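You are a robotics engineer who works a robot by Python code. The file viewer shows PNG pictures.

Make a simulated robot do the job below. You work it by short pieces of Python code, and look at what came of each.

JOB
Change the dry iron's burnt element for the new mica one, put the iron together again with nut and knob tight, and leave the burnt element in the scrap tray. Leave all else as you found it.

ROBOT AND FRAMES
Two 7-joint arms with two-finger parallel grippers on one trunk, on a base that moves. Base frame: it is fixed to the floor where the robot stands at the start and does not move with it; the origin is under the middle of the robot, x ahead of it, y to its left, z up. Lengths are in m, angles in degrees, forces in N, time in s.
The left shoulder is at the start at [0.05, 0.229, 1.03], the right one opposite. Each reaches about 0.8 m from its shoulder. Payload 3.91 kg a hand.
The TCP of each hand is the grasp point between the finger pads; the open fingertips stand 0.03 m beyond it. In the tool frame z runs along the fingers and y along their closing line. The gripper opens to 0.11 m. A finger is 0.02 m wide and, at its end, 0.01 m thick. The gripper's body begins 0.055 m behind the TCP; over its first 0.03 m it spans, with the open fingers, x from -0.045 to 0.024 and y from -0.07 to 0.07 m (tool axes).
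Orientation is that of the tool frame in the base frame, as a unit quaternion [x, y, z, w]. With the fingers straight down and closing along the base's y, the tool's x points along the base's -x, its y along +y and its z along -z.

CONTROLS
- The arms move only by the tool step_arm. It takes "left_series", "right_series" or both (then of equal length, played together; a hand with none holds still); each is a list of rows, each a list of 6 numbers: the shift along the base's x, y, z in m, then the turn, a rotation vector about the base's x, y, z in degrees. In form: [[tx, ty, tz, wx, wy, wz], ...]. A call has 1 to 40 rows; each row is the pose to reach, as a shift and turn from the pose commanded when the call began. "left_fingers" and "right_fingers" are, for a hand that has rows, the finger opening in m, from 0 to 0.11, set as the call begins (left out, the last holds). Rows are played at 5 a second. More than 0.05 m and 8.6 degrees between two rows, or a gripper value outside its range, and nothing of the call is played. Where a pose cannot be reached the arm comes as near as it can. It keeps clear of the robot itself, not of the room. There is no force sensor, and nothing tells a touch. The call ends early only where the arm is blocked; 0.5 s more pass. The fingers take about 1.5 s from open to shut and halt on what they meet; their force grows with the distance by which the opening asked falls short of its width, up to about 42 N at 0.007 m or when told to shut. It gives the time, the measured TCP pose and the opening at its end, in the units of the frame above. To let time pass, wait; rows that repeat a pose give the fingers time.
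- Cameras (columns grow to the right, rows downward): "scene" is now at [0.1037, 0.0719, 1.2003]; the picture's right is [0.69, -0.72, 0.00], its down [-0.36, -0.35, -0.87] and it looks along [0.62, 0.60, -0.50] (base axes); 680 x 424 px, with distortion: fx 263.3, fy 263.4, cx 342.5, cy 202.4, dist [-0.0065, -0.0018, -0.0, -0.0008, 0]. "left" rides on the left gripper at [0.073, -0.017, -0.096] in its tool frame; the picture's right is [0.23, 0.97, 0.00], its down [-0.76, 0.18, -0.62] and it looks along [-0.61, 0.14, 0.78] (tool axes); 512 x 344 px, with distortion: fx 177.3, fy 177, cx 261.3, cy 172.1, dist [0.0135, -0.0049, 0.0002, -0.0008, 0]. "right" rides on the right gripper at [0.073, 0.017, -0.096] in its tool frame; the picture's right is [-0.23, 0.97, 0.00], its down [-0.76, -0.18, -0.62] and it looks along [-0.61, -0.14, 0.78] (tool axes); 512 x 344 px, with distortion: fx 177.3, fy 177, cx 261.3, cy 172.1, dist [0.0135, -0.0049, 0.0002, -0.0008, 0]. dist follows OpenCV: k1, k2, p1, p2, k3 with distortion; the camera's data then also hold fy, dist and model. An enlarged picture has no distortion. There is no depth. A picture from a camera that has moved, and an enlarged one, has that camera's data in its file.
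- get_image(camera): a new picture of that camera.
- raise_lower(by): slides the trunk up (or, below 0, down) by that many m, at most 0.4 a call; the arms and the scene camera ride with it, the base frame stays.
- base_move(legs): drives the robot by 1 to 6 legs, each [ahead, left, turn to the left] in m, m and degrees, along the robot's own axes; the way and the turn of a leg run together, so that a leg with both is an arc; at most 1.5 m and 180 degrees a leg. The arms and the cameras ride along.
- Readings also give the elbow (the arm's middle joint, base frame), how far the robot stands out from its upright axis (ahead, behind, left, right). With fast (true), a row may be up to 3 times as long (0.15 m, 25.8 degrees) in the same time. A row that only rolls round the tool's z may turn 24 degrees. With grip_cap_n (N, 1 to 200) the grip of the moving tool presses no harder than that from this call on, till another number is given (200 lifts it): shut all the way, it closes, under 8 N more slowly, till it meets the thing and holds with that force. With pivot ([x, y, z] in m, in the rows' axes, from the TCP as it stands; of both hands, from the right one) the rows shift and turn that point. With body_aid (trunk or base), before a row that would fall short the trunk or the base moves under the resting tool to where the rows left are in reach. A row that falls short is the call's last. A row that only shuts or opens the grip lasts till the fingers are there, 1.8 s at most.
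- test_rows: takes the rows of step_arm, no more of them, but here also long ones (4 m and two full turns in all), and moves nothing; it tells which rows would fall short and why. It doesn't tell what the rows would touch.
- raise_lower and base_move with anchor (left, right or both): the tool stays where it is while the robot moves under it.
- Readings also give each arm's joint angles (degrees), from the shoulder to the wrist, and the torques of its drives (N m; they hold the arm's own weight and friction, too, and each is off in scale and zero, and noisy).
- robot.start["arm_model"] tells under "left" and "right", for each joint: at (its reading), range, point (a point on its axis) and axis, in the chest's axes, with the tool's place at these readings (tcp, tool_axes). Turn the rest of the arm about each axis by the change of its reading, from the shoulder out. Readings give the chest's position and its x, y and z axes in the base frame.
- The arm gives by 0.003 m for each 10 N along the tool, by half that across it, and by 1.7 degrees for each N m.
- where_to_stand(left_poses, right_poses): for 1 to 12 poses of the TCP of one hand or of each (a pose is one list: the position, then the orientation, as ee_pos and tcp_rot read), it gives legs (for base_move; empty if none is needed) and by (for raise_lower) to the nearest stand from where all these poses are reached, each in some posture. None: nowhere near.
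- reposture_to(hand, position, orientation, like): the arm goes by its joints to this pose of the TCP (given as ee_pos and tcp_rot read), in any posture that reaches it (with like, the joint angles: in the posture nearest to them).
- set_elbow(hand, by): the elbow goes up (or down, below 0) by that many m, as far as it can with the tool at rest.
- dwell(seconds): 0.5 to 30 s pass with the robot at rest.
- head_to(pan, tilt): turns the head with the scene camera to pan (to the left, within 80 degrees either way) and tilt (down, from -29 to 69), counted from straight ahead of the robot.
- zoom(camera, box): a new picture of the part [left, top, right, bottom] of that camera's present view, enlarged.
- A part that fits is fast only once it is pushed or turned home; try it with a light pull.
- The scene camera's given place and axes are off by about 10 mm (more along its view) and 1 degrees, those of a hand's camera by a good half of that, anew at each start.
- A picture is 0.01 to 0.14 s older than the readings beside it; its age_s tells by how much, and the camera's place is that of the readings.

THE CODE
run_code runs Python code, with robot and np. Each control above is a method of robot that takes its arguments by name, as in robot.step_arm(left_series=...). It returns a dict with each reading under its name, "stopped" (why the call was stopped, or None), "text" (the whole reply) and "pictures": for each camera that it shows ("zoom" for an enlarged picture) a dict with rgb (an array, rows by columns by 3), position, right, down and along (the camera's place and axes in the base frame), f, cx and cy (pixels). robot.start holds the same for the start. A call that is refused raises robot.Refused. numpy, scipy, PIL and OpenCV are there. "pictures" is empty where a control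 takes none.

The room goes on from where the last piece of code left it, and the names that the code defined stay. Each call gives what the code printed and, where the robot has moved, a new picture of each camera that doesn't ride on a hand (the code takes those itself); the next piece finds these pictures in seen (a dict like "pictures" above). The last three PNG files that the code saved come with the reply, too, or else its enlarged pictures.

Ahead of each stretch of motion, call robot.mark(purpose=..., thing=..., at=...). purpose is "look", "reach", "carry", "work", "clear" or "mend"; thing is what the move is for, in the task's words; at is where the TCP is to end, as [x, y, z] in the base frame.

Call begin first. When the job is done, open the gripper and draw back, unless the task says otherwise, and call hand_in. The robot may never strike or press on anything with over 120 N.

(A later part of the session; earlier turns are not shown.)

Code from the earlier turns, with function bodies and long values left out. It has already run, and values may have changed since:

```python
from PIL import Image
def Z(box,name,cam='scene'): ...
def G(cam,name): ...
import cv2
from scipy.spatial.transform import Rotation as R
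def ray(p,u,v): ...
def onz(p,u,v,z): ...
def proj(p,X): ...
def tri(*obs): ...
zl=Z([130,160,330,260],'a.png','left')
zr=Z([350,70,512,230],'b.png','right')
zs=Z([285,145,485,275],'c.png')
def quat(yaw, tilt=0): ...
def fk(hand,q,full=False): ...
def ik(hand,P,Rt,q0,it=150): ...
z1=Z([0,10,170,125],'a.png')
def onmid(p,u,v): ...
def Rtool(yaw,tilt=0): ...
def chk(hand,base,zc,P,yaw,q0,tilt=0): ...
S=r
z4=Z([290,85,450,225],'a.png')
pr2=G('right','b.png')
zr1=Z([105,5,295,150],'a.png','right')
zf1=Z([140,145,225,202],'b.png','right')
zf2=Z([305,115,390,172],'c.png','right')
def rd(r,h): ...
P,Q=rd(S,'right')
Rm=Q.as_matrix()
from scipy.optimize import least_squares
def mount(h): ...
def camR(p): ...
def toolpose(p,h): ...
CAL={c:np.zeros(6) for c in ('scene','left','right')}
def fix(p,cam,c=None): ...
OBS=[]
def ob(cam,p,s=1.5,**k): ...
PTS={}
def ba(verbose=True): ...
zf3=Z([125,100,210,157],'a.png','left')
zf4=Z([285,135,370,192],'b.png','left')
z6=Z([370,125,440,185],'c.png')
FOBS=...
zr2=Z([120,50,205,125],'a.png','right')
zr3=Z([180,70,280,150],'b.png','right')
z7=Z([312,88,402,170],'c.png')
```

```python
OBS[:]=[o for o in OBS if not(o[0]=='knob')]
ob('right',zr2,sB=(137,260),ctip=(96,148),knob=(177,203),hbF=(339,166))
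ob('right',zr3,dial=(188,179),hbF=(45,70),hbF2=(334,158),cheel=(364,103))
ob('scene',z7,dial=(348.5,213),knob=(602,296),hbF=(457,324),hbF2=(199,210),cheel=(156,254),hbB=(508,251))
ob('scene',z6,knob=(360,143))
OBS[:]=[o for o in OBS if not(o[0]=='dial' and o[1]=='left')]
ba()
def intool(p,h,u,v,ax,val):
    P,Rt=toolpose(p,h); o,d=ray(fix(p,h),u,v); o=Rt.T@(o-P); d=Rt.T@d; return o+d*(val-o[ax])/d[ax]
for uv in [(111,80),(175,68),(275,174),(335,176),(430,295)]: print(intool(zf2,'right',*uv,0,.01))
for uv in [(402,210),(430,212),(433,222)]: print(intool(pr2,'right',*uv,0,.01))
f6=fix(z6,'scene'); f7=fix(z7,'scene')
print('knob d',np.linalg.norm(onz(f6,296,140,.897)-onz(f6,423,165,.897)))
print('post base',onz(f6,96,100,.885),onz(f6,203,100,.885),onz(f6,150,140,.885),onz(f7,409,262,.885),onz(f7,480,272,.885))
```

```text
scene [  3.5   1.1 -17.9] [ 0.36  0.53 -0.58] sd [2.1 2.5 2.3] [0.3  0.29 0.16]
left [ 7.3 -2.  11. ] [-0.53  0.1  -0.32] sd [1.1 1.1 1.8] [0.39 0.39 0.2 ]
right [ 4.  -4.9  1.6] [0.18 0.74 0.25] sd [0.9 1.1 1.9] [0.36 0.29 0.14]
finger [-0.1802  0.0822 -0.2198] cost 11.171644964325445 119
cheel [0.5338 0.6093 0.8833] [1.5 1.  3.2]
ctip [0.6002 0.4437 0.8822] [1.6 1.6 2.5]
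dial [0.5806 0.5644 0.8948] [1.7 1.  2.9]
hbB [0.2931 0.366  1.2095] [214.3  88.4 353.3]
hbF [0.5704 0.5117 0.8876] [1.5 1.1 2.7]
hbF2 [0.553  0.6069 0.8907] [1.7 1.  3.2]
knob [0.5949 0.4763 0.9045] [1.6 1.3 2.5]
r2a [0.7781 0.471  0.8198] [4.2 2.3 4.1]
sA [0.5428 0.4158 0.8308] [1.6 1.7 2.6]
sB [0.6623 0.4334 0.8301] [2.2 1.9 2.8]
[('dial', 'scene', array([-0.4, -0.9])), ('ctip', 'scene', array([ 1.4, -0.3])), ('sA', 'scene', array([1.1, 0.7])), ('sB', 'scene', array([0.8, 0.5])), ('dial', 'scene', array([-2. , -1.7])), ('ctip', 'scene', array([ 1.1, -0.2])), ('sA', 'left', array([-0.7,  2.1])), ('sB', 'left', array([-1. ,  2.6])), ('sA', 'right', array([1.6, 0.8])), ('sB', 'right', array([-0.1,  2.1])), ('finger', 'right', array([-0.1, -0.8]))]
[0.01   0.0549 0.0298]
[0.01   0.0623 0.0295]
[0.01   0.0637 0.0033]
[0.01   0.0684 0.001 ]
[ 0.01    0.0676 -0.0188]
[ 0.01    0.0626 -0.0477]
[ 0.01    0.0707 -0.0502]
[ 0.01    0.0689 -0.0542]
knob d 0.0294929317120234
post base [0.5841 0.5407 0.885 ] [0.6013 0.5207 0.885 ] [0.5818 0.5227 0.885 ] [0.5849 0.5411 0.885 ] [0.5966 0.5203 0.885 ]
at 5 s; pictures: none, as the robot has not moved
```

```python
OBS[:]=[o for o in OBS if o[0]!='hbB']; PTS.pop('hbB')
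A=PTS['dial'][:2];B=PTS['ctip'][:2];n2=np.array([-(B-A)[1],(B-A)[0]]);n2/=np.linalg.norm(n2);print(np.degrees(np.arctan2(n2[1],n2[0])))
print('handle bar centre',onmid(f7,360,92),onmid(f7,300,68), 'far top edge',onmid(f7,370,55),'near low edge',onmid(f7,350,130))
CMD={h:[np.array(S[h+'_ee_pos'],float),39.65,np.zeros(3)] for h in ('left','right')}  # pos, yaw, lean rotvec(deg)
def Rof(yaw,lean): return R.from_rotvec(np.radians(lean))*R.from_euler('z',yaw,degrees=True)*R.from_quat([0,1,0,0])
def plan(h,wps,v=0.04,w=8.2,nmin=3,blend=0.25):
    # wps: list of (pos,yaw[,lean]); eased, corner-rounded path
    K=[np.r_[CMD[h][0],CMD[h][1],CMD[h][2]]]
    for wp in wps:
        K.append(np.r_[wp[0],K[-1][3] if wp[1] is None else wp[1],wp[2] if len(wp)>2 else K[-1][4:]])
    K=np.array(K,float)
    def cost(d): return np.maximum(np.linalg.norm(d[...,:3],axis=-1)/v,np.linalg.norm(d[...,3:],axis=-1)/w)
    pts=[K[0]]
    for i in range(1,len(K)-1):
        l0=cost(K[i]-K[i-1]);l1=cost(K[i+1]-K[i]);l=blend*min(l0,l1)
        a=K[i]+(K[i-1]-K[i])*l/l0;b=K[i]+(K[i+1]-K[i])*l/l1
        for t in np.linspace(0,1,9): pts.append((1-t)**2*a+2*t*(1-t)*K[i]+t*t*b)
    pts.append(K[-1]);pts=np.array(pts)
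    s=np.r_[0,np.cumsum(cost(np.diff(pts,axis=0)))]
    n=max(nmin,int(np.ceil(s[-1]))); 
    while True:
        k=np.arange(n); sp=np.minimum(1,np.minimum((k+1)/2.5,(n-k)/3.0))
        if sp.sum()>=s[-1]: break
        n+=1
    ss=np.cumsum(sp)/sp.sum()*s[-1]
    return np.array([[np.interp(x,s,pts[:,j]) for j in range(7)] for x in ss]) if s[-1]>0 else np.repeat(K[-1:],n,0)
def rows_of(h,path):
    R0=Rof(CMD[h][1],CMD[h][2]); out=[]
    for x in path:
        rv=np.degrees((Rof(x[3],x[4:])*R0.inv()).as_rotvec())
        if np.allclose(x[4:],CMD[h][2]): rv=R.from_rotvec(np.radians(x[4:])).apply([0,0,x[3]-CMD[h][1]])
        out.append([round(float(a),5) for a in np.r_[x[:3]-CMD[h][0],rv]])
    return out
def yawof(q):
    M=R.from_quat(q).as_matrix(); return np.degrees(np.arctan2(-M[0,1],M[1,1]))
def show(r,h):
    M=R.from_quat(r[h+'_tcp_rot']).as_matrix()
    print(h,'t',r['t'],'stop',r['stopped'],'pos',r[h+'_ee_pos'],'err mm',((np.array(r[h+'_ee_pos'])-CMD[h][0])*1000).round(1),'yaw',round(yawof(r[h+'_tcp_rot']),1),'cmd',round((CMD[h][1]+180)%360-180,1),'z-axis',M[:,2].round(3),'gap',r[h+'_finger_gap'])
    print('   q',r[h+'_joint angles'],'tq',r[h+'_joint torques'],'chest z',r['chest position'][2])
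def play(paths,fingers={},quiet=False,**kw):
    global S
    n=max(len(p) for p in paths.values()); a={}
    for h,p in paths.items():
        p=np.r_[p,np.repeat(p[-1:],n-len(p),0)]; paths[h]=p; a[h+'_series']=rows_of(h,p)
        if fingers.get(h) is not None: a[h+'_fingers']=fingers[h]
    r=robot.step_arm(**a,**kw); S=r
    for h,p in paths.items():
        CMD[h]=[p[-1,:3].copy(),float(p[-1,3]),p[-1,4:].copy()]
        if not quiet: show(r,h)
    if r['stopped']: print(r['text'])
    return r
def go(h,wps,f=None,v=0.04,w=8.2,nmin=3,blend=0.25,quiet=False,**kw):
    return play({h:plan(h,wps,v,w,nmin,blend)},{h:f},quiet,**kw)
def grip(h,f,**kw):
    return play({h:np.array([np.r_[CMD[h][0],CMD[h][1],CMD[h][2]]])},{h:f},**kw)
def test(h,wps):
    path=[];y=CMD[h][1];l=CMD[h][2];p0=CMD[h][0]
    for wp in wps:
        y1=y if wp[1] is None else wp[1]; l1=np.array(wp[2],float) if len(wp)>2 else l
        n=int(abs(y1-y)//120)+1
        for k in range(1,n+1): path.append(np.r_[p0+(np.array(wp[0])-p0)*k/n,y+(y1-y)*k/n,l+(l1-l)*k/n])
        y,l,p0=y1,l1,np.array(wp[0],float)
    r=robot.test_rows(**{h+'_series':rows_of(h,np.array(path))}); print(r['text']); return r
kx,ky=0.595,0.476
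test('right',[((kx,ky,1.02),-82),((kx,ky,0.965),-172),((kx,ky,0.921),-215),((kx,ky,0.921),85)]);
```

```text
9.177962821845833
handle bar centre [0.5807 0.564  0.9434] [0.5774 0.5848 0.9437] far top edge [0.5811 0.5618 0.9572] near low edge [0.5803 0.5663 0.9284]
every row is in reach
at 5 s; pictures: scene
```

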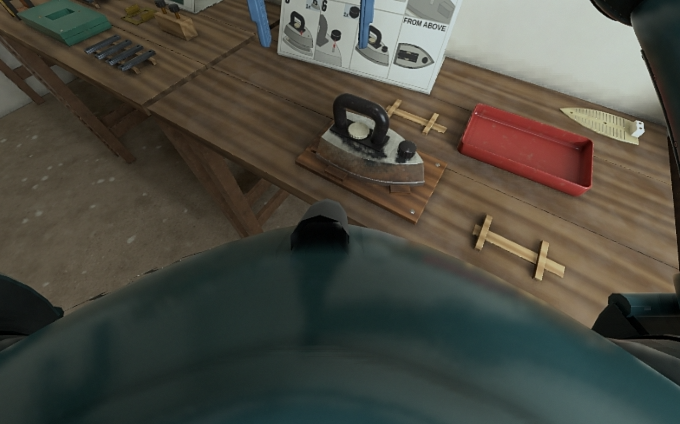

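```python
robot.mark(purpose='reach',thing='knob',at=[kx,ky,0.921])
go('right',[((kx,ky,1.005),-82)],f=0.044)
p1=G('right','a.png')
def zat(cam,X,half,name,asp=None):
    # zoom about a world point
    p=robot.get_image(camera=cam)['pictures'][cam]; u,v=proj(fix(p,cam),X); H,W=p['rgb'].shape[:2]; hv=half*H/W
    u=min(max(u,half),W-half); v=min(max(v,hv),H-hv)
    return Z([int(round(u-half)),int(round(v-hv)),int(round(u+half)),int(round(v+hv))],name,cam)
za=zat('right',[0.598,0.46,0.88],85,'b.png')
for n in PTS: print(n,proj(fix(za,'right'),PTS[n]).round(1))
```

```text
right t 9.0 stop None pos [0.5967, 0.4767, 1.0045] err mm [ 1.7  0.7 -0.5] yaw -81.8 cmd -82.0 z-axis [ 0.001  0.007 -1.   ] gap 0.0435
   q [117.0, 35.5, -98.6, 108.9, -67.1, 89.8, 13.5] tq [11.66, 0.11, 7.08, -1.6, -0.04, -0.21, -0.16] chest z 1.0695
ctip [265.  208.9]
dial [ 160.8 -149.8]
knob [243.8 158.1]
r2a [623.4  68.5]
sA [164.8 220.3]
sB [383.8 170.9]
cheel [ -51.9 -359.3]
hbF [165.5  49.8]
hbF2 [  15.2 -365.8]
at 9 s; pictures: scene, a.png, b.png
```

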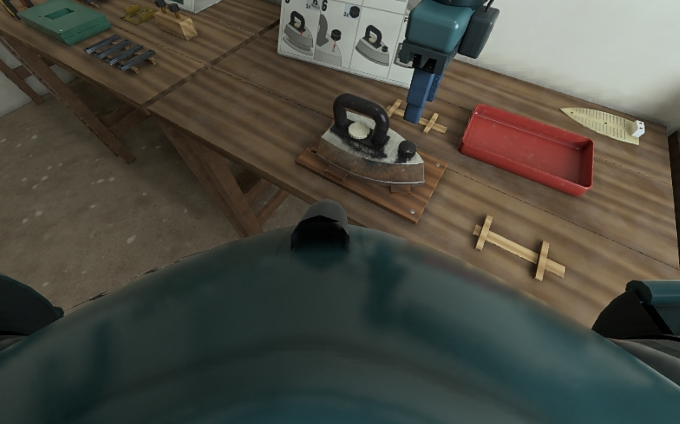

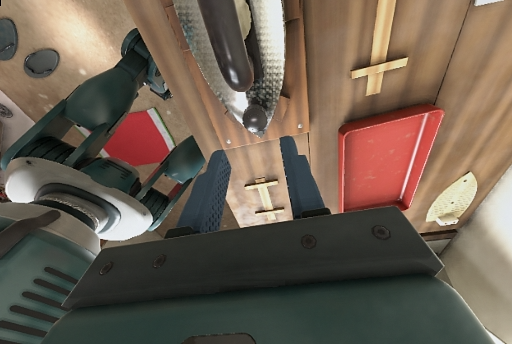

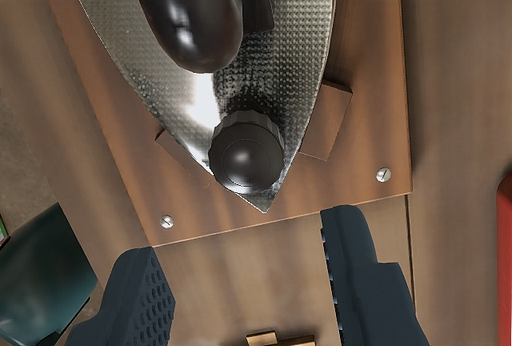

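```python
ob('right',za,sA=(166.5,221.5),sB=(383.5,174.5))
zb=zat('right',[0.597,0.465,0.895],43,'a.png')
zc=zat('scene',[0.597,0.4767,0.99],57,'b.png')
for n in ('knob','ctip'): print(n,proj(fix(zb,'right'),PTS[n]).round(1))
P,Rt=toolpose(p1,'right'); print(P,Rt)
for sx in (-1,1):
  for sy in (-1,1): print(sx,sy,proj(fix(zc,'scene'),P+Rt@[sx*.01,sy*.0218,.03]).round(1))
```

```text
knob [238.8 138.3]
ctip [280.4 238.6]
[0.5962 0.4757 1.0042] [[-0.1384  0.9904 -0.0002]
 [ 0.9903  0.1384  0.0068]
 [ 0.0068  0.0007 -1.    ]]
-1 -1 [326.8 341.9]
-1 1 [398.8 237. ]
1 -1 [245.2 309.2]
1 1 [320.5 207.5]
at 9 s; pictures: a.png, b.png
```

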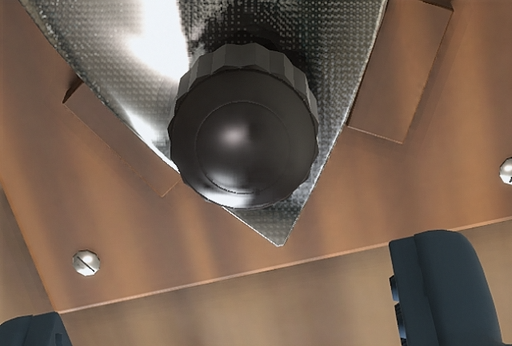

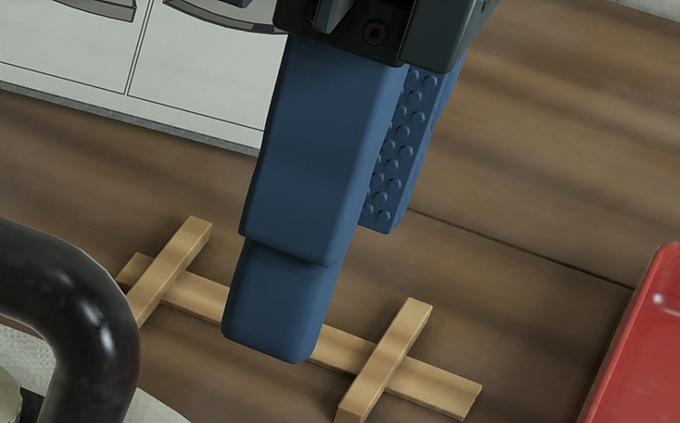

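```python
r=robot.get_image(camera='right'); print(r.keys()); print(r['text'])
import inspect
TOBS=[] # (cam,pic,P,Rt,gap,sx,sy,u,v)
def ba(verbose=True,only=None):
    names=sorted({o[0] for o in OBS if len({tuple(np.round(x[2]['position'],2)) for x in OBS if x[0]==o[0]})>1})
    obs=[o for o in OBS if o[0] in names]
    X0=[PTS[n] if n in PTS else tri(*[(fix(o[2],o[1]),o[3],o[4]) for o in obs if o[0]==n])[0] for n in names]
    cams=['scene','left','right']
    x0=np.r_[np.concatenate([CAL[c] for c in cams]),0,0,0,np.ravel(X0)]
    sig={'scene':[.008,.008,.015,.015,.015,.015],'left':[.005,.005,.008,.009,.009,.009],'right':[.005,.005,.008,.009,.009,.009]}
    MR=[camR(o[2]) for o in obs]; idx=[names.index(o[0]) for o in obs]
    T=[(h,p,*toolpose(p,h),gap,sx,sy,u,v) for h,p,gap,sx,sy,u,v in FOBS]+TOBS
    TR=[camR(t[1]) for t in T]
    def res(x,det=False):
        C={c:(x[6*i:6*i+3],R.from_rotvec(x[6*i+3:6*i+6]).as_matrix()) for i,c in enumerate(cams)}; f=x[18:21]; X=x[21:].reshape(-1,3); out=[];D=[]
        def pj(p,M,c,Xn):
            y=C[c][1].T@(M.T@(Xn-p['position'])-C[c][0]); return np.array([y[0]/y[2]*p['f']+p['cx'],y[1]/y[2]*p['f']+p['cy']]),y[2]/p['f']
        for (n,c,p,u,v,s),M,j in zip(obs,MR,idx):
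            e,k=pj(p,M,c,X[j]); e=e-[u,v]
            st=np.sqrt(s*s+(0.0003/k)**2+(0.001*p['f'])**2)
            out+=list(e/st); D.append((n,c,(e*k*1000).round(1)))
        for (c,p,P,Rt,gap,sx,sy,u,v),M in zip(T,TR):
            e,k=pj(p,M,c,P+Rt@np.array([sx*(.01+f[0]),sy*(gap/2+f[1]),.03+f[2]])); e=e-[u,v]
            out+=list(e*k/(0.0006 if c=='scene' else 0.0003)); D.append(('finger',c,(e*k*1000).round(1)))
        for i,c in enumerate(cams): out+=list(x[6*i:6*i+6]/sig[c])
        out+=list(f/[.0007,.0007,.001])
        return D if det else np.array(out)
    s=least_squares(res,x0,x_scale=0.01,loss='soft_l1',f_scale=2)
    for i,c in enumerate(cams): CAL[c]=s.x[6*i:6*i+6]
    cov=np.linalg.inv(s.jac.T@s.jac); sd=np.sqrt(np.diag(cov))
    for i,n in enumerate(names): PTS[n]=s.x[21+3*i:24+3*i]
    if verbose:
        for i,c in enumerate(cams): print(c,(CAL[c][:3]*1000).round(1),np.degrees(CAL[c][3:]).round(2),'sd',(sd[6*i:6*i+3]*1000).round(1),np.degrees(sd[6*i+3:6*i+6]).round(2))
        print('finger',s.x[18:21]*1000,'cost',round(s.cost,1),len(s.fun))
        for i,n in enumerate(names):
            if only is None or n in only: print(n,PTS[n],(sd[21+3*i:24+3*i]*1000).round(1))
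        print([d for d in res(s.x,True) if np.abs(d[2]).max()>0.8])
ob('right',zb,sA=(86.5,263),ctip=(280,246),knob=(241,146))
FOBS.append(('right',zb,.0435,1,1,389,242))
TOBS.append(('scene',zc,P,Rt,.0435,-1,1,388,236))
ob('scene',zc,r2a=(483,385))
ba()
```

```text
dict_keys(['stopped', 'text', 'taken', 'pictures'])
taken
scene [  3.    1.9 -19.8] [ 0.42  0.66 -0.5 ] sd [1.7 2.1 1.6] [0.28 0.18 0.13]
left [ 7.6 -1.9  9.8] [-0.53  0.03 -0.34] sd [1.1 1.1 1.2] [0.37 0.37 0.17]
right [ 4.7 -5.1  0.3] [0.08 0.51 0.2 ] sd [0.4 0.8 1.2] [0.19 0.12 0.11]
finger [-0.1401  0.6005 -0.154 ] cost 16.2 131
cheel [0.5338 0.6086 0.8838] [0.8 0.7 2.1]
ctip [0.5999 0.4424 0.8832] [0.4 0.5 1.4]
dial [0.5808 0.5636 0.8954] [0.8 0.5 1.7]
hbF [0.5705 0.5107 0.8881] [0.6 0.4 1.6]
hbF2 [0.5531 0.6063 0.8912] [1.  0.7 2.1]
knob [0.595  0.4751 0.9051] [0.4 0.4 1.3]
r2a [0.7793 0.4692 0.8204] [2.4 0.9 2.8]
sA [0.5428 0.4147 0.831 ] [0.5 0.6 1.5]
sB [0.6622 0.4319 0.8311] [0.8 0.7 1.7]
[('dial', 'scene', array([-1.1, -1.1])), ('sA', 'scene', array([1.6, 1.2])), ('sB', 'scene', array([1. , 0.5])), ('dial', 'scene', array([-0.9, -0.8])), ('ctip', 'scene', array([ 1., -0.])), ('sA', 'left', array([-1.4,  1.7])), ('sB', 'left', array([-2. ,  2.6])), ('sA', 'right', array([1.1, 0.5])), ('sB', 'right', array([0.7, 2. ])), ('finger', 'scene', array([1.3, 0. ]))]
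at 9 s; pictures: none, as the robot has not moved
```

```python
go('right',[((0.5938,0.475,0.95),-215)])
p2=G('right','a.png')
zb=zat('right',[0.595,0.475,0.905],60,'b.png')
for n in PTS: print(n,proj(fix(zb,'right'),PTS[n]).round(1))
P,Rt=toolpose(p2,'right'); print(P,Rt)
zc=zat('scene',[0.595,0.475,0.915],57,'c.png')
for sx in (-1,1):
  for sy in (-1,1): print(sx,sy,proj(fix(zc,'scene'),P+Rt@[sx*.01,sy*.0218,.03]).round(1),proj(fix(zb,'right'),P+Rt@[sx*.01,sy*.0218,.03]).round(1))
```

```text
right t 13.3 stop None pos [0.5944, 0.4756, 0.9485] err mm [ 0.6  0.6 -1.5] yaw 145.1 cmd 145.0 z-axis [-0.004 -0.001 -1.   ] gap 0.0435
   q [126.0, 31.5, -119.0, 112.4, -63.9, 72.1, 143.5] tq [10.27, 0.83, 6.76, -1.3, -0.04, -0.13, -0.19] chest z 1.07
ctip [342.4   1.5]
dial [ 87.9 392.3]
knob [254.9 172.2]
r2a [-465.1 -654. ]
sA [547.9   3.5]
sB [ 157.9 -306.5]
cheel [139.7 498.4]
hbF [239.5 283.7]
hbF2 [ 91.4 490.6]
[0.5943 0.4739 0.9495] [[ 0.8199 -0.5725 -0.0025]
 [-0.5725 -0.8199 -0.0009]
 [-0.0015  0.0022 -1.    ]]
-1 -1 [278.3 154.1] [168.3 269.7]
-1 1 [342.3 268.9] [380.9 228.9]
1 -1 [346.4 141.5] [133.9 187. ]
1 1 [413.7 254.6] [364.  138.9]
at 13 s; pictures: scene, a.png, b.png, c.png
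```

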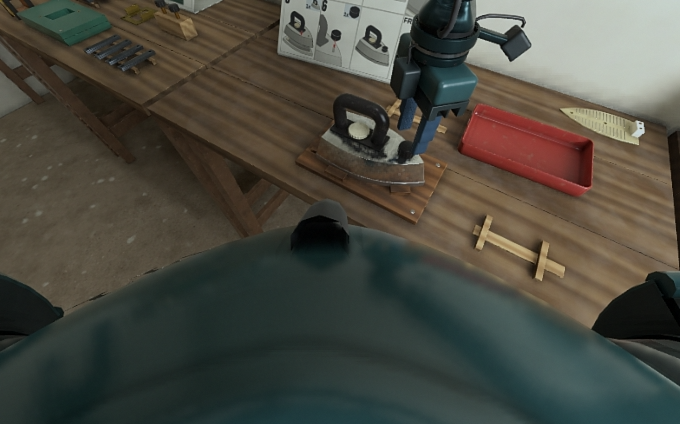

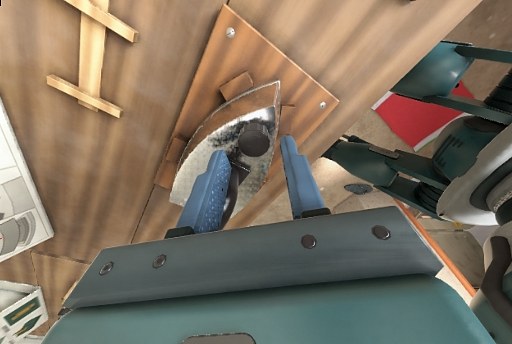

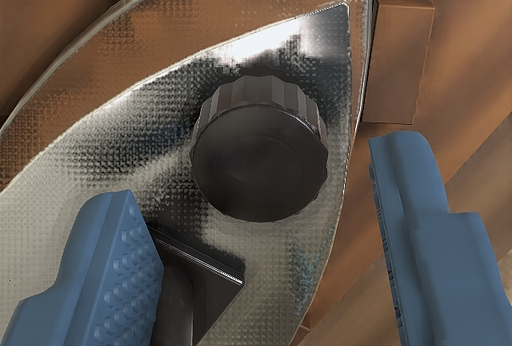

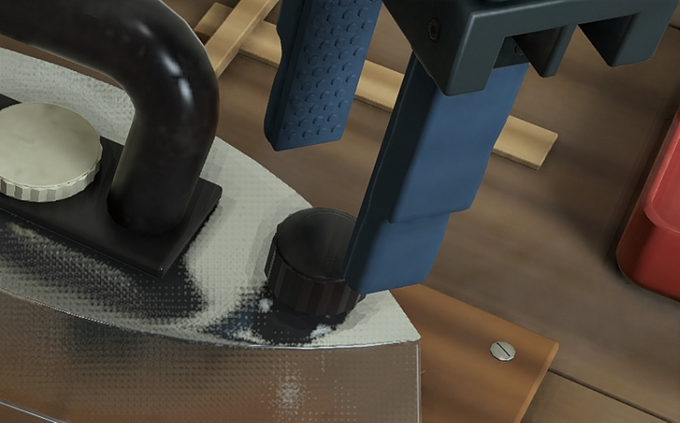

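```python
ob('right',zb,knob=(258,172),ctip=(348,3),hbF=(244,283))
FOBS+=[('right',zb,.0435,1,-1,131,189),('right',zb,.0435,-1,-1,165,269),('right',zb,.0435,1,1,368,138)]
TOBS+=[('scene',zc,P,Rt,.0435,-1,-1,274,151),('scene',zc,P,Rt,.0435,1,-1,341,139)]
zd=Z([205,15,345,125],'a.png','right')
for n in ('sA','sB'): print(n,proj(fix(zd,'right'),PTS[n]).round(1))
print(p2['position'],zb['position'],zd['position'])
def blob(p,uv,rad=14,mode='gray'):
    # centroid of the low-saturation (metal) blob near uv
    im=p['rgb'].astype(float); u,v=int(uv[0]),int(uv[1]); y0,x0=max(v-rad,0),max(u-rad,0); c=im[y0:v+rad+1,x0:u+rad+1]
    sat=(c[...,0]-c[...,2])/(c.sum(-1)/3+10); bg=np.median(np.r_[sat[0],sat[-1],sat[:,0],sat[:,-1]]); lo=np.percentile(sat,5)
    m=(sat<(bg+lo)/2).astype(np.uint8); m=cv2.morphologyEx(m,cv2.MORPH_CLOSE,np.ones((5,5),np.uint8))
    ys,xs=np.nonzero(m); return xs.mean()+x0,ys.mean()+y0
for n in ('sA','sB'):
    b=blob(zd,proj(fix(zd,'right'),PTS[n]),20); print(n,b); ob('right',zd,**{n:b})
print([ (o[0],o[1],o[3],o[4]) for o in OBS if o[0] in('sA','sB')])
print(blob(za,(166.5,221.5)),blob(za,(383.5,174.5)),blob(z4,(467,381.5)),blob(z4,(544,241)),blob(zr1,(85,45.5)),blob(zr1,(104.5,242)))
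ba()
```

```text
sA [403.1 284.8]
sB [113.8  54.9]
[0.6447 0.4185 1.0453] [0.6447 0.4185 1.0453] [0.6447 0.4185 1.0453]
sA (np.float64(404.79829545454544), np.float64(283.92045454545456))
sB (np.float64(115.18565400843882), np.float64(55.27988748241913))
[('sA', 'scene', 260, 243.5), ('sB', 'scene', 331, 184.5), ('sA', 'scene', 510, 339), ('sB', 'scene', 566, 218), ('sA', 'scene', 467, 381.5), ('sB', 'scene', 544, 241), ('sA', 'left', 280.5, 129.5), ('sB', 'left', 279.5, 202), ('sA', 'right', 472, 71.5), ('sB', 'right', 415.5, 194.5), ('sA', 'right', 85, 45.5), ('sB', 'right', 104.5, 242), ('sB', 'scene', 569.5, 279), ('sB', 'right', 137, 260), ('sA', 'right', 166.5, 221.5), ('sB', 'right', 383.5, 174.5), ('sA', 'right', 86.5, 263), ('sA', 'right', np.float64(404.79829545454544), np.float64(283.92045454545456)), ('sB', 'right', np.float64(115.18565400843882), np.float64(55.27988748241913))]
(np.float64(166.02985074626866), np.float64(221.58955223880596)) (np.float64(383.0679012345679), np.float64(174.46296296296296)) (np.float64(466.6267605633803), np.float64(380.96478873239437)) (np.float64(544.4181818181818), np.float64(239.8090909090909)) (np.float64(84.82967032967034), np.float64(46.10989010989011)) (np.float64(104.84313725490196), np.float64(241.078431372549))
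scene [  2.8   2.7 -20.3] [ 0.49  0.71 -0.47] sd [1.5 1.9 1.5] [0.25 0.15 0.12]
left [ 7.7 -1.7  9.2] [-0.5   0.01 -0.34] sd [1.1 1.1 1. ] [0.36 0.37 0.17]
right [ 4.9 -5.1 -0.4] [-0.02  0.39  0.28] sd [0.3 0.7 1. ] [0.15 0.1  0.09]
finger [-0.1303  0.8463 -0.1933] cost 21.4 151
cheel [0.534  0.6085 0.8837] [0.8 0.7 1.9]
ctip [0.5994 0.442  0.8837] [0.3 0.3 1.1]
dial [0.5809 0.5633 0.8956] [0.8 0.5 1.5]
hbF [0.5702 0.5102 0.8885] [0.4 0.3 1.2]
hbF2 [0.5533 0.6061 0.8912] [0.9 0.7 1.9]
knob [0.5948 0.4748 0.9053] [0.3 0.3 1.1]
r2a [0.7792 0.4685 0.8213] [2.2 0.7 2.5]
sA [0.5425 0.4143 0.8311] [0.4 0.4 1.3]
sB [0.662  0.4314 0.8317] [0.4 0.4 1.4]
[('dial', 'scene', array([-1.3, -0.8])), ('sA', 'scene', array([1.7, 1.6])), ('sB', 'scene', array([0.9, 0.6])), ('ctip', 'scene', array([0.9, 0.1])), ('sA', 'left', array([-1.5,  1.5])), ('sB', 'left', array([-2.3,  2.7])), ('sA', 'right', array([ 1.6, -0.8])), ('sB', 'right', array([1.5, 1. ])), ('finger', 'right', array([-0., -1.])), ('finger', 'scene', array([ 0.9, -0.2]))]
at 13 s; pictures: a.png
```

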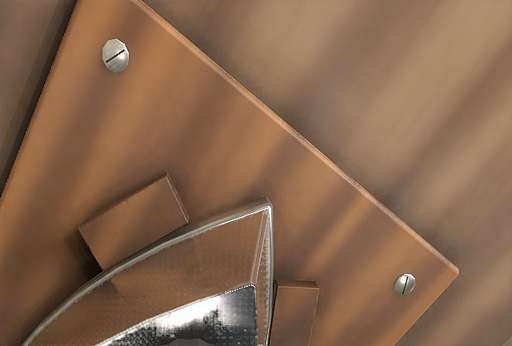

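```python
KN=np.array([0.5943,0.4757,0.9215])
go('right',[(KN,None)],v=0.012)
grip('right',0.0)
def tp(h):
    p=robot.get_image(camera=h)['pictures'][h]; P,Rt=toolpose(p,h); return P,Rt
P,Rt=tp('right'); print(P,Rt[:,2])
k0=zat('right',[0.595,0.475,0.897],50,'a.png')
k0s=zat('scene',[0.595,0.475,0.905],57,'b.png')
```

```text
right t 14.6 stop None pos [0.5954, 0.4764, 0.9197] err mm [ 1.1  0.7 -1.8] yaw 145.2 cmd 145.0 z-axis [-0.004 -0.001 -1.   ] gap 0.0435
   q [123.1, 30.8, -120.8, 113.2, -67.4, 68.9, 144.9] tq [11.01, 0.38, 7.22, -1.36, -0.03, -0.12, -0.21] chest z 1.07
right t 15.4 stop None pos [0.5952, 0.476, 0.9198] err mm [ 0.9  0.3 -1.7] yaw 145.2 cmd 145.0 z-axis [-0.005 -0.003 -1.   ] gap 0.0264
   q [123.1, 30.8, -120.8, 113.2, -67.3, 69.0, 144.9] tq [11.48, 1.21, 7.06, -1.74, -0.26, -0.36, -0.22] chest z 1.07
[0.5943 0.4752 0.9193] [-0.0017 -0.0028 -1.    ]
at 15 s; pictures: scene, a.png, b.png
```

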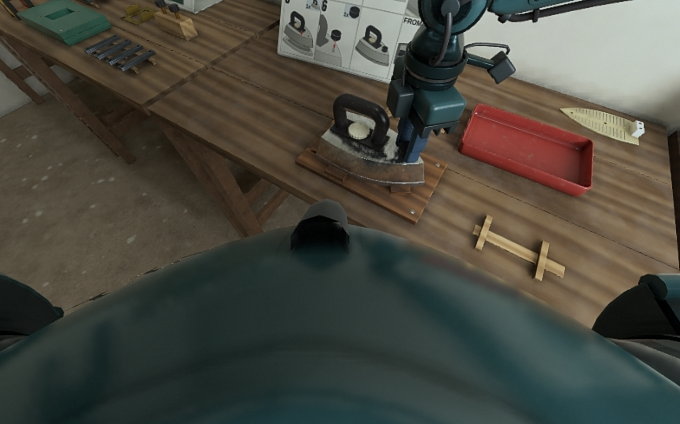

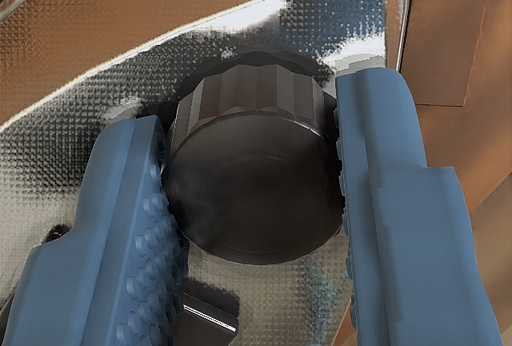

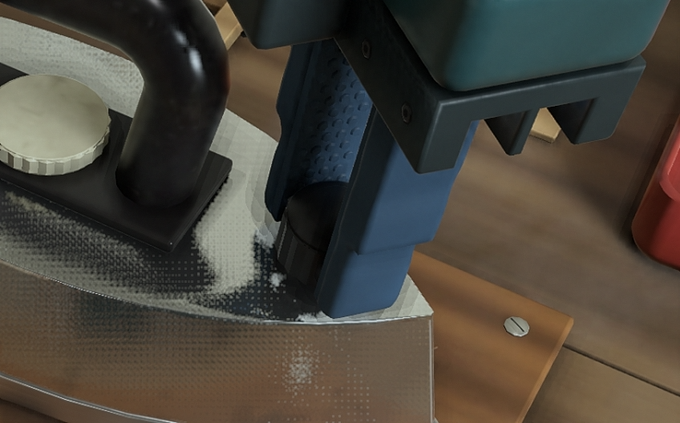

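```python
robot.mark(purpose='work',thing='knob (unscrew)',at=KN.tolist())
go('right',[(KN,-115)],w=16)
P,Rt=tp('right'); print(P,Rt[:,2])
k1=zat('right',[0.595,0.475,0.897],50,'a.png')
k1s=zat('scene',[0.595,0.475,0.905],57,'b.png')
```

```text
right t 17.7 stop None pos [0.595, 0.4753, 0.9217] err mm [ 0.7 -0.4  0.2] yaw -114.8 cmd -115.0 z-axis [ 0.002 -0.003 -1.   ] gap 0.0264
   q [115.0, 34.1, -110.8, 113.2, -73.3, 76.9, 48.0] tq [11.41, -0.11, 8.27, -1.12, -0.08, -0.54, -0.15] chest z 1.0677
[0.5962 0.4752 0.9213] [ 0.0026 -0.0004 -1.    ]
at 18 s; pictures: scene, a.png, b.png
```

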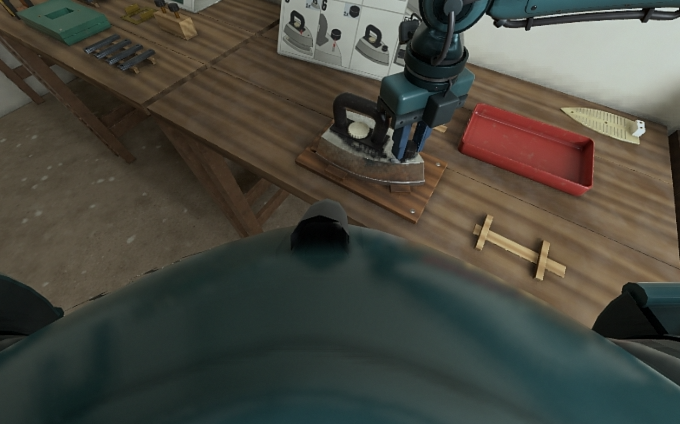

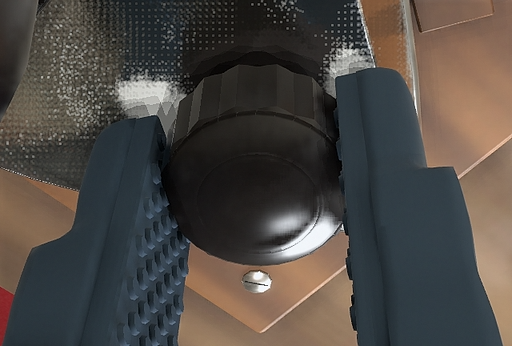

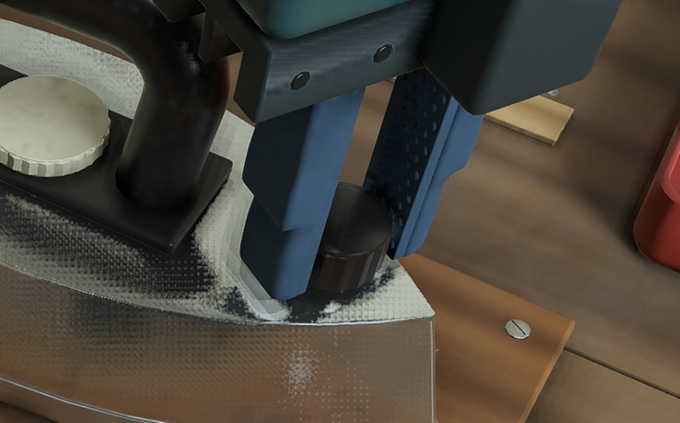

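```python
def warp(src,dst):
    s=dst['f']/src['f']; M=np.array([[s,0,dst['cx']-s*src['cx']],[0,s,dst['cy']-s*src['cy']]])
    return cv2.warpAffine(src['rgb'],M,dst['rgb'].shape[1::-1],flags=cv2.INTER_CUBIC)
def gam(im,g=0.55): return (255*(im/255.)**g).astype(np.uint8)
def side(ims,box,name,s=3,g=0.55):
    x0,y0,x1,y1=box
    Image.fromarray(np.hstack([cv2.resize(gam(i[y0:y1,x0:x1],g),None,fx=s,fy=s,interpolation=cv2.INTER_CUBIC) for i in ims])).save(name)
w6=warp(z6,k1s)
side([w6,k1s['rgb']],(270,165,440,335),'a.png')
print(blob({'rgb':w6},(517,328)),blob(k1s,(517,328)),blob(k0s,(517,328)))
print(proj(fix(k1s,'scene'),[.595,.475,.905]),proj(fix(k1s,'scene'),[.595,.475,.906]))
print(blob(k1,(256,281),22),proj(fix(k1,'right'),PTS['sA']))
```

```text
(np.float64(515.4371980676328), np.float64(331.9806763285024)) (np.float64(517.6231527093596), np.float64(328.57142857142856)) (np.float64(516.2089552238806), np.float64(326.0273631840796))
[340.8367 214.2902] [341.677  211.6044]
(np.float64(256.9438202247191), np.float64(275.2191011235955)) [255.9026 282.9323]
at 18 s; pictures: a.png
```

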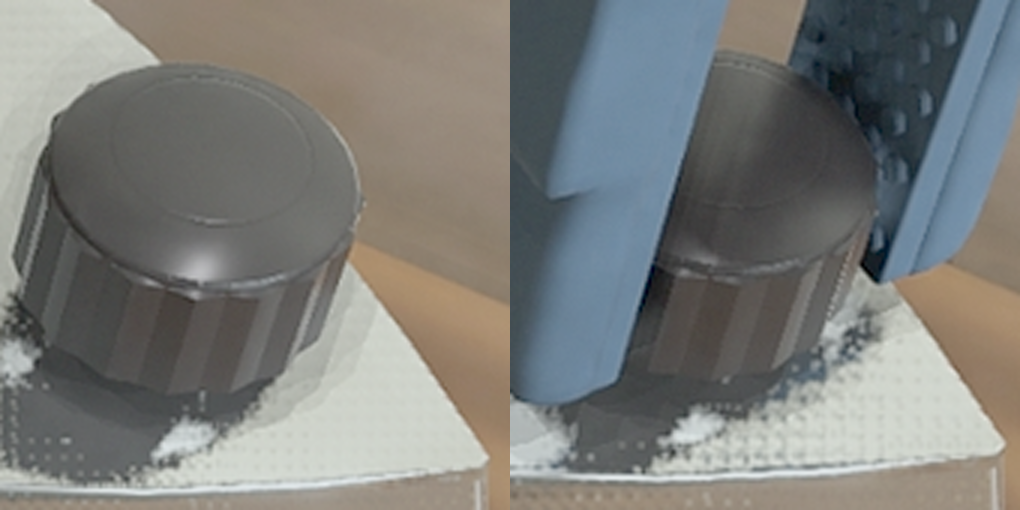

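```python
go('right',[(KN+[0,0,0.0022],95)],w=18,fast=True)
P,Rt=tp('right'); print(P,Rt[:,2])
k2=zat('right',[0.595,0.475,0.90],50,'b.png')
k2s=zat('scene',[0.595,0.475,0.905],57,'c.png')
side([warp(z6,k2s),k2s['rgb']],(270,155,440,335),'a.png')
print(blob({'rgb':warp(z6,k2s)},(517,328)),blob(k2s,(517,328)))
```

```text
right t 20.9 stop None pos [0.5954, 0.4765, 0.9223] err mm [ 1.1  0.8 -1.4] yaw 94.9 cmd 95.0 z-axis [ 0. -0. -1.] gap 0.0264
   q [102.4, 36.8, -96.4, 113.3, -80.4, 87.0, -159.4] tq [12.99, 1.68, 9.55, -1.07, -0.18, 0.04, -0.23] chest z 1.0692
[0.5963 0.4762 0.9214] [-0.0006  0.0001 -1.    ]
(np.float64(515.1075794621026), np.float64(325.3496332518337)) (np.float64(516.8223844282238), np.float64(326.352798053528))
at 21 s; pictures: scene, b.png, c.png, a.png
```

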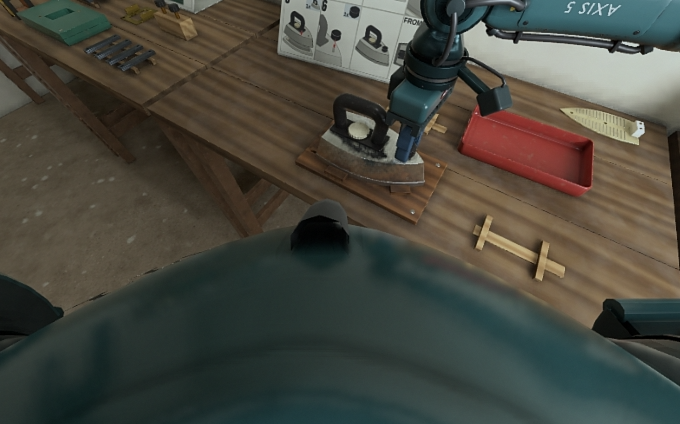

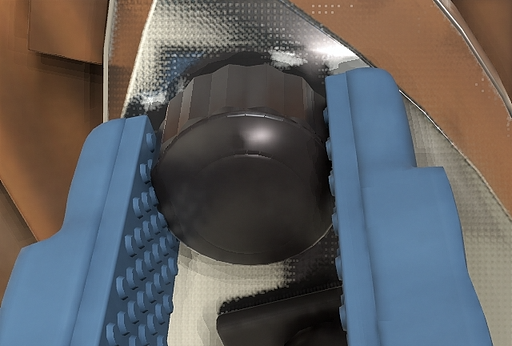

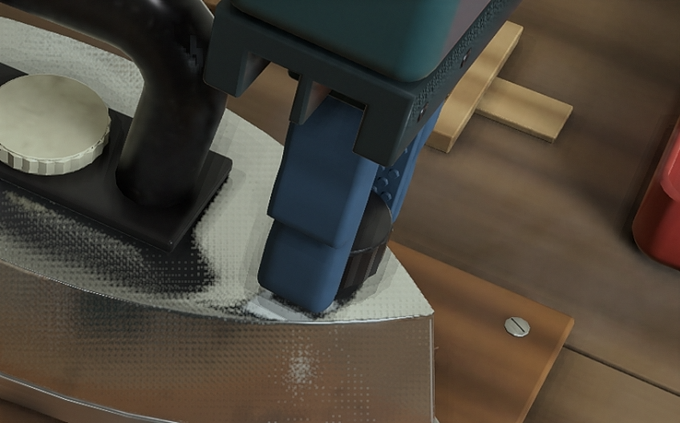

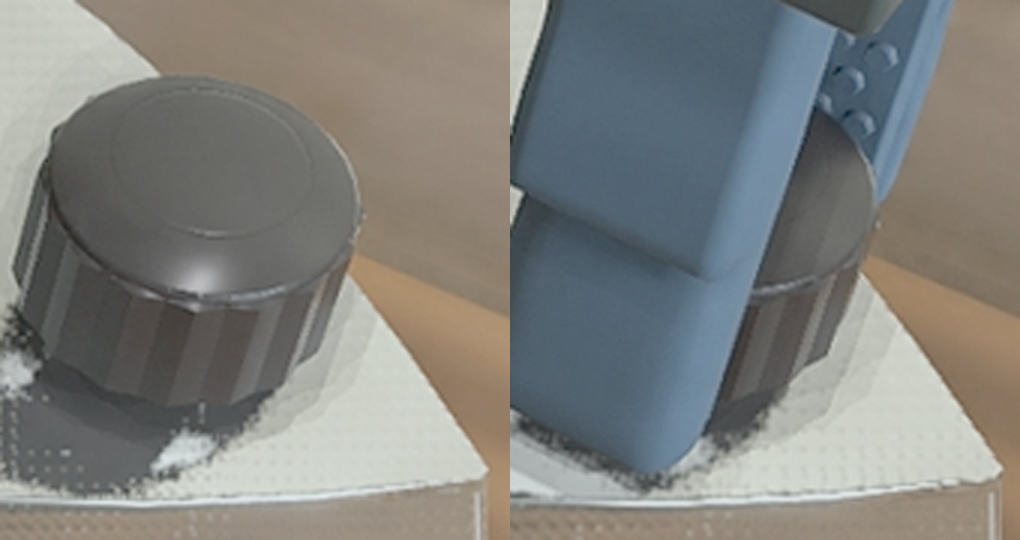

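```python
def snap(cam,X,half=43):
    p=robot.get_image(camera=cam)['pictures'][cam]; u,v=proj(fix(p,cam),X); H,W=p['rgb'].shape[:2]; hv=half*H/W
    if not(0<u<W and 0<v<H): return None
    u=min(max(u,half),W-half); v=min(max(v,hv),H-hv)
    return robot.zoom(camera=cam,box=[int(round(u-half)),int(round(v-hv)),int(round(u+half)),int(round(v+hv))])['pictures']['zoom']
p3=G('right','a.png')
for n in ('sA','sB','ctip','hbF'): print(n,proj(fix(p3,'right'),PTS[n]))
side([k0['rgb'],k2['rgb']],(130,30,400,300),'b.png',s=2)
print(robot.dwell.__doc__)
```

```text
sA [306.3853  45.0456]
sB [179.5111  89.087 ]
ctip [242.3055 109.6468]
hbF [287.7275 178.7362]
None
at 21 s; pictures: a.png, b.png
```

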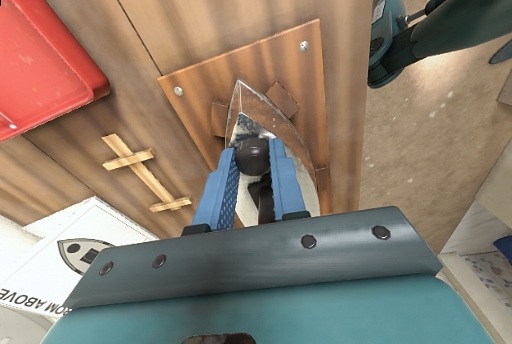

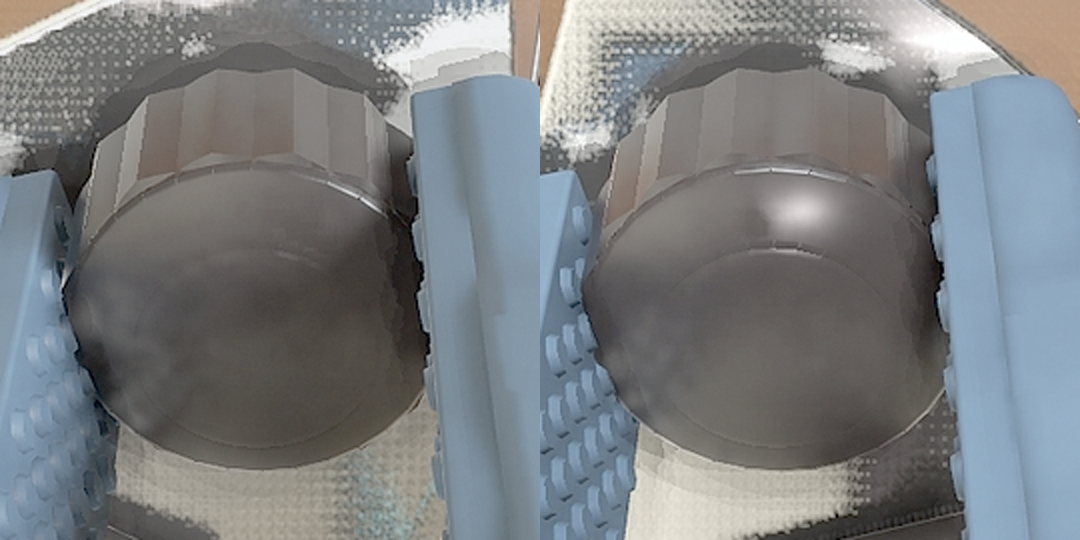

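```python
qa=snap('right',PTS['sA']);qb=snap('right',PTS['sB']);qc=snap('right',PTS['ctip'])
Image.fromarray(qc['rgb']).save('a.png')
ba_=blob(qa,proj(fix(qa,'right'),PTS['sA']),32);bb_=blob(qb,proj(fix(qb,'right'),PTS['sB']),32)
print(ba_,proj(fix(qa,'right'),PTS['sA']),bb_,proj(fix(qb,'right'),PTS['sB']),proj(fix(qc,'right'),PTS['ctip']))
def pnp(obs,cam):
    def f(x):
        out=[]
        for p,X,uv in obs:
            q=fix(p,cam); q['position']=q['position']+x[:3]; Rr=R.from_rotvec(x[3:])
            for k in('right','down','along'): q[k]=Rr.apply(q[k])
            out+=list((proj(q,X)-uv)/1.0)
        return np.r_[out,x[:3]/0.002,x[3:]/0.002]
    s=least_squares(f,np.zeros(6),x_scale=0.001); return s.x[:3]*1000,np.degrees(s.x[3:]),s.fun[:-6].round(1)
print(pnp([(qa,PTS['sA'],ba_),(qb,PTS['sB'],bb_)],'right'))
```

```text
(np.float64(246.6492606284658), np.float64(178.58317929759704)) [258.169  172.5937] (np.float64(244.79012987012987), np.float64(183.48623376623377)) [252.3156 173.2591] [257.5115 170.2639]
(array([-1.5679, -0.6496, -0.4814]), array([-0.0105,  0.0455, -0.2257]), array([ 0.4,  0.9, -0.3, -1.1]))
at 21 s; pictures: a.png
```

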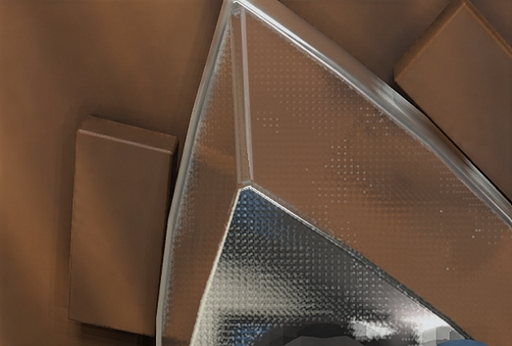

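```python
grip('right',0.039,quiet=True)
go('right',[(KN+[0,0,0.0022],-225)],w=23.5)
k3s=zat('scene',[0.595,0.475,0.905],57,'c.png')
side([warp(z6,k3s),k3s['rgb']],(270,155,440,335),'a.png')
print(blob({'rgb':warp(z6,k3s)},(517,328)),blob(k3s,(517,328)))
k3=zat('right',[0.595,0.475,0.897],50,'b.png')
```

```text
right t 25.4 stop None pos [0.5947, 0.4751, 0.9237] err mm [ 0.4 -0.6  0. ] yaw 135.1 cmd 135.0 z-axis [ 0.001  0.002 -1.   ] gap 0.0384
   q [124.5, 30.2, -122.1, 113.2, -66.3, 68.0, 154.5] tq [10.6, 1.14, 7.12, -1.55, -0.05, -0.04, -0.17] chest z 1.0695
(np.float64(515.1075794621026), np.float64(325.3496332518337)) (np.float64(516.2860635696821), np.float64(326.79462102689484))
at 25 s; pictures: scene, c.png, a.png, b.png
```

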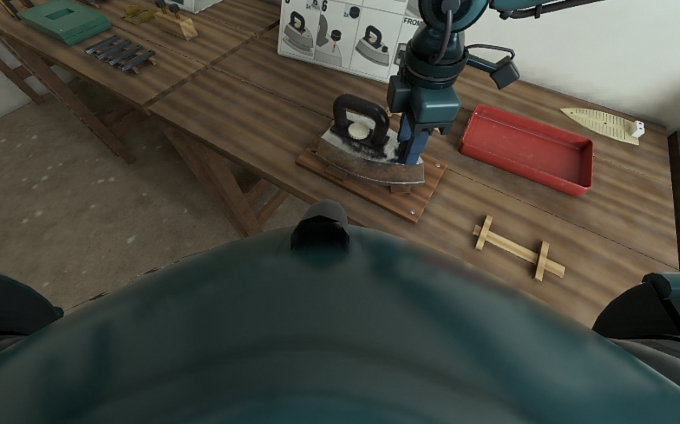

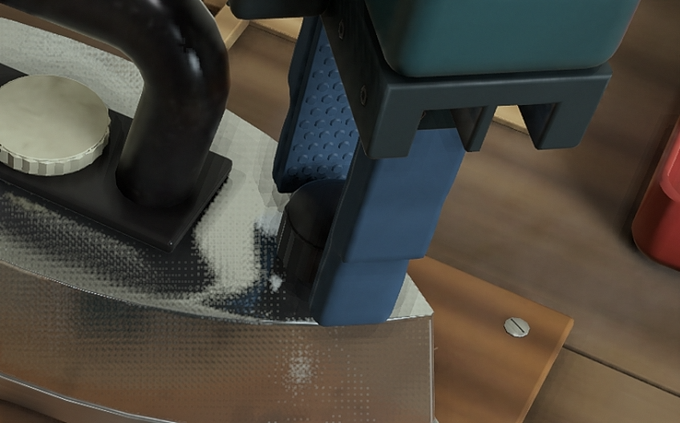

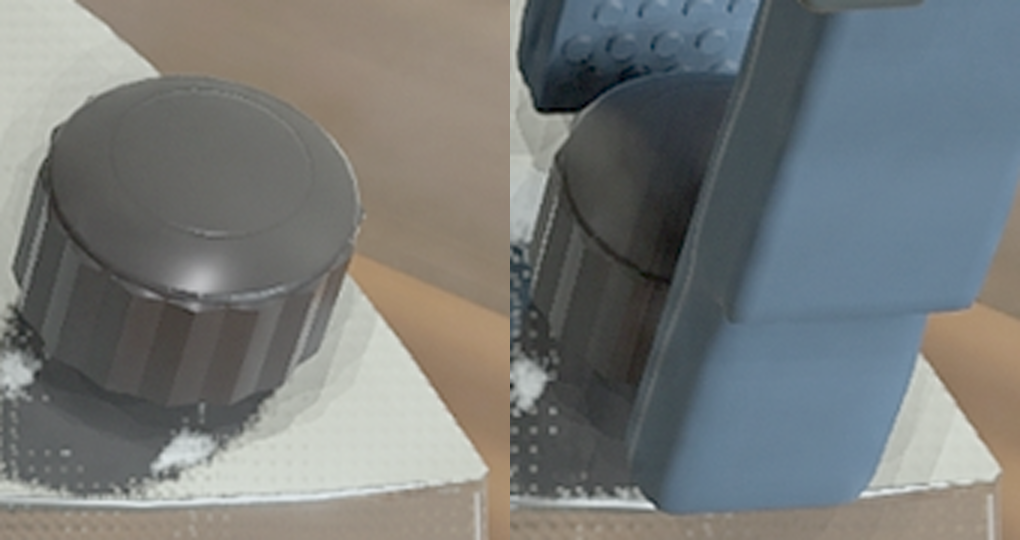

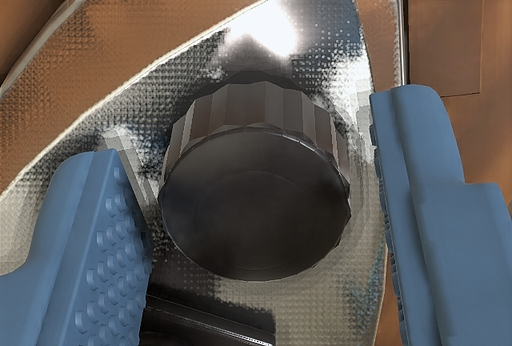

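```python
def where(h='right',pts=('sA','sB')):
    o=[]
    for n in pts:
        q=snap(h,PTS[n])
        if q is None: continue
        u=proj(fix(q,h),PTS[n]); rad=int(0.006*q['f']/np.linalg.norm(PTS[n]-q['position']))+12
        b=blob(q,u,rad); b=blob(q,b,rad); o.append((q,PTS[n],b))
    d,rr,res=pnp(o,h); P,Rt=toolpose(q,h); Pn=q['position']+d/1000+R.from_rotvec(np.radians(rr)).apply(P-q['position'])
    print('TCP by screws',Pn,'minus cmd',((Pn-CMD[h][0])*1000).round(1),'res',res); return Pn
def knobpx(name='a.png'):
    k=zat('scene',[0.595,0.475,0.905],57,'c.png'); w=warp(z6,k)
    d=np.array(blob(k,(517,328),20))-blob({'rgb':w},(517,328),20)
    w=cv2.warpAffine(w,np.array([[1,0,d[0]],[0,1,d[1]]]),w.shape[1::-1])
    side([w,k['rgb']],(270,145,440,335),name)
where()
grip('right',0.0,quiet=True); where()
go('right',[(KN+[0,0,0.0022+0.0025],95)],w=22,fast=True)
where(); knobpx()
```

```text
TCP by screws [0.5947 0.4751 0.9236] minus cmd [ 0.4 -0.6 -0.1] res [-0.2  0.2  0.1 -0.3]
TCP by screws [0.5945 0.4749 0.9237] minus cmd [ 0.2 -0.8 -0. ] res [-0.1  0.1  0.1 -0.1]
right t 29.7 stop None pos [0.5963, 0.4763, 0.9235] err mm [ 2.   0.6 -2.7] yaw 95.3 cmd 95.0 z-axis [-0.     0.003 -1.   ] gap 0.027
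   q [103.3, 36.7, -96.6, 113.2, -79.7, 86.9, -159.9] tq [12.87, 1.44, 9.53, -0.57, -0.28, 0.04, -0.22] chest z 1.0689
TCP by screws [0.5945 0.4752 0.9246] minus cmd [ 0.2 -0.5 -1.6] res [ 0.8  1.9 -0.8 -2.1]
at 30 s; pictures: scene, c.png, a.png
```

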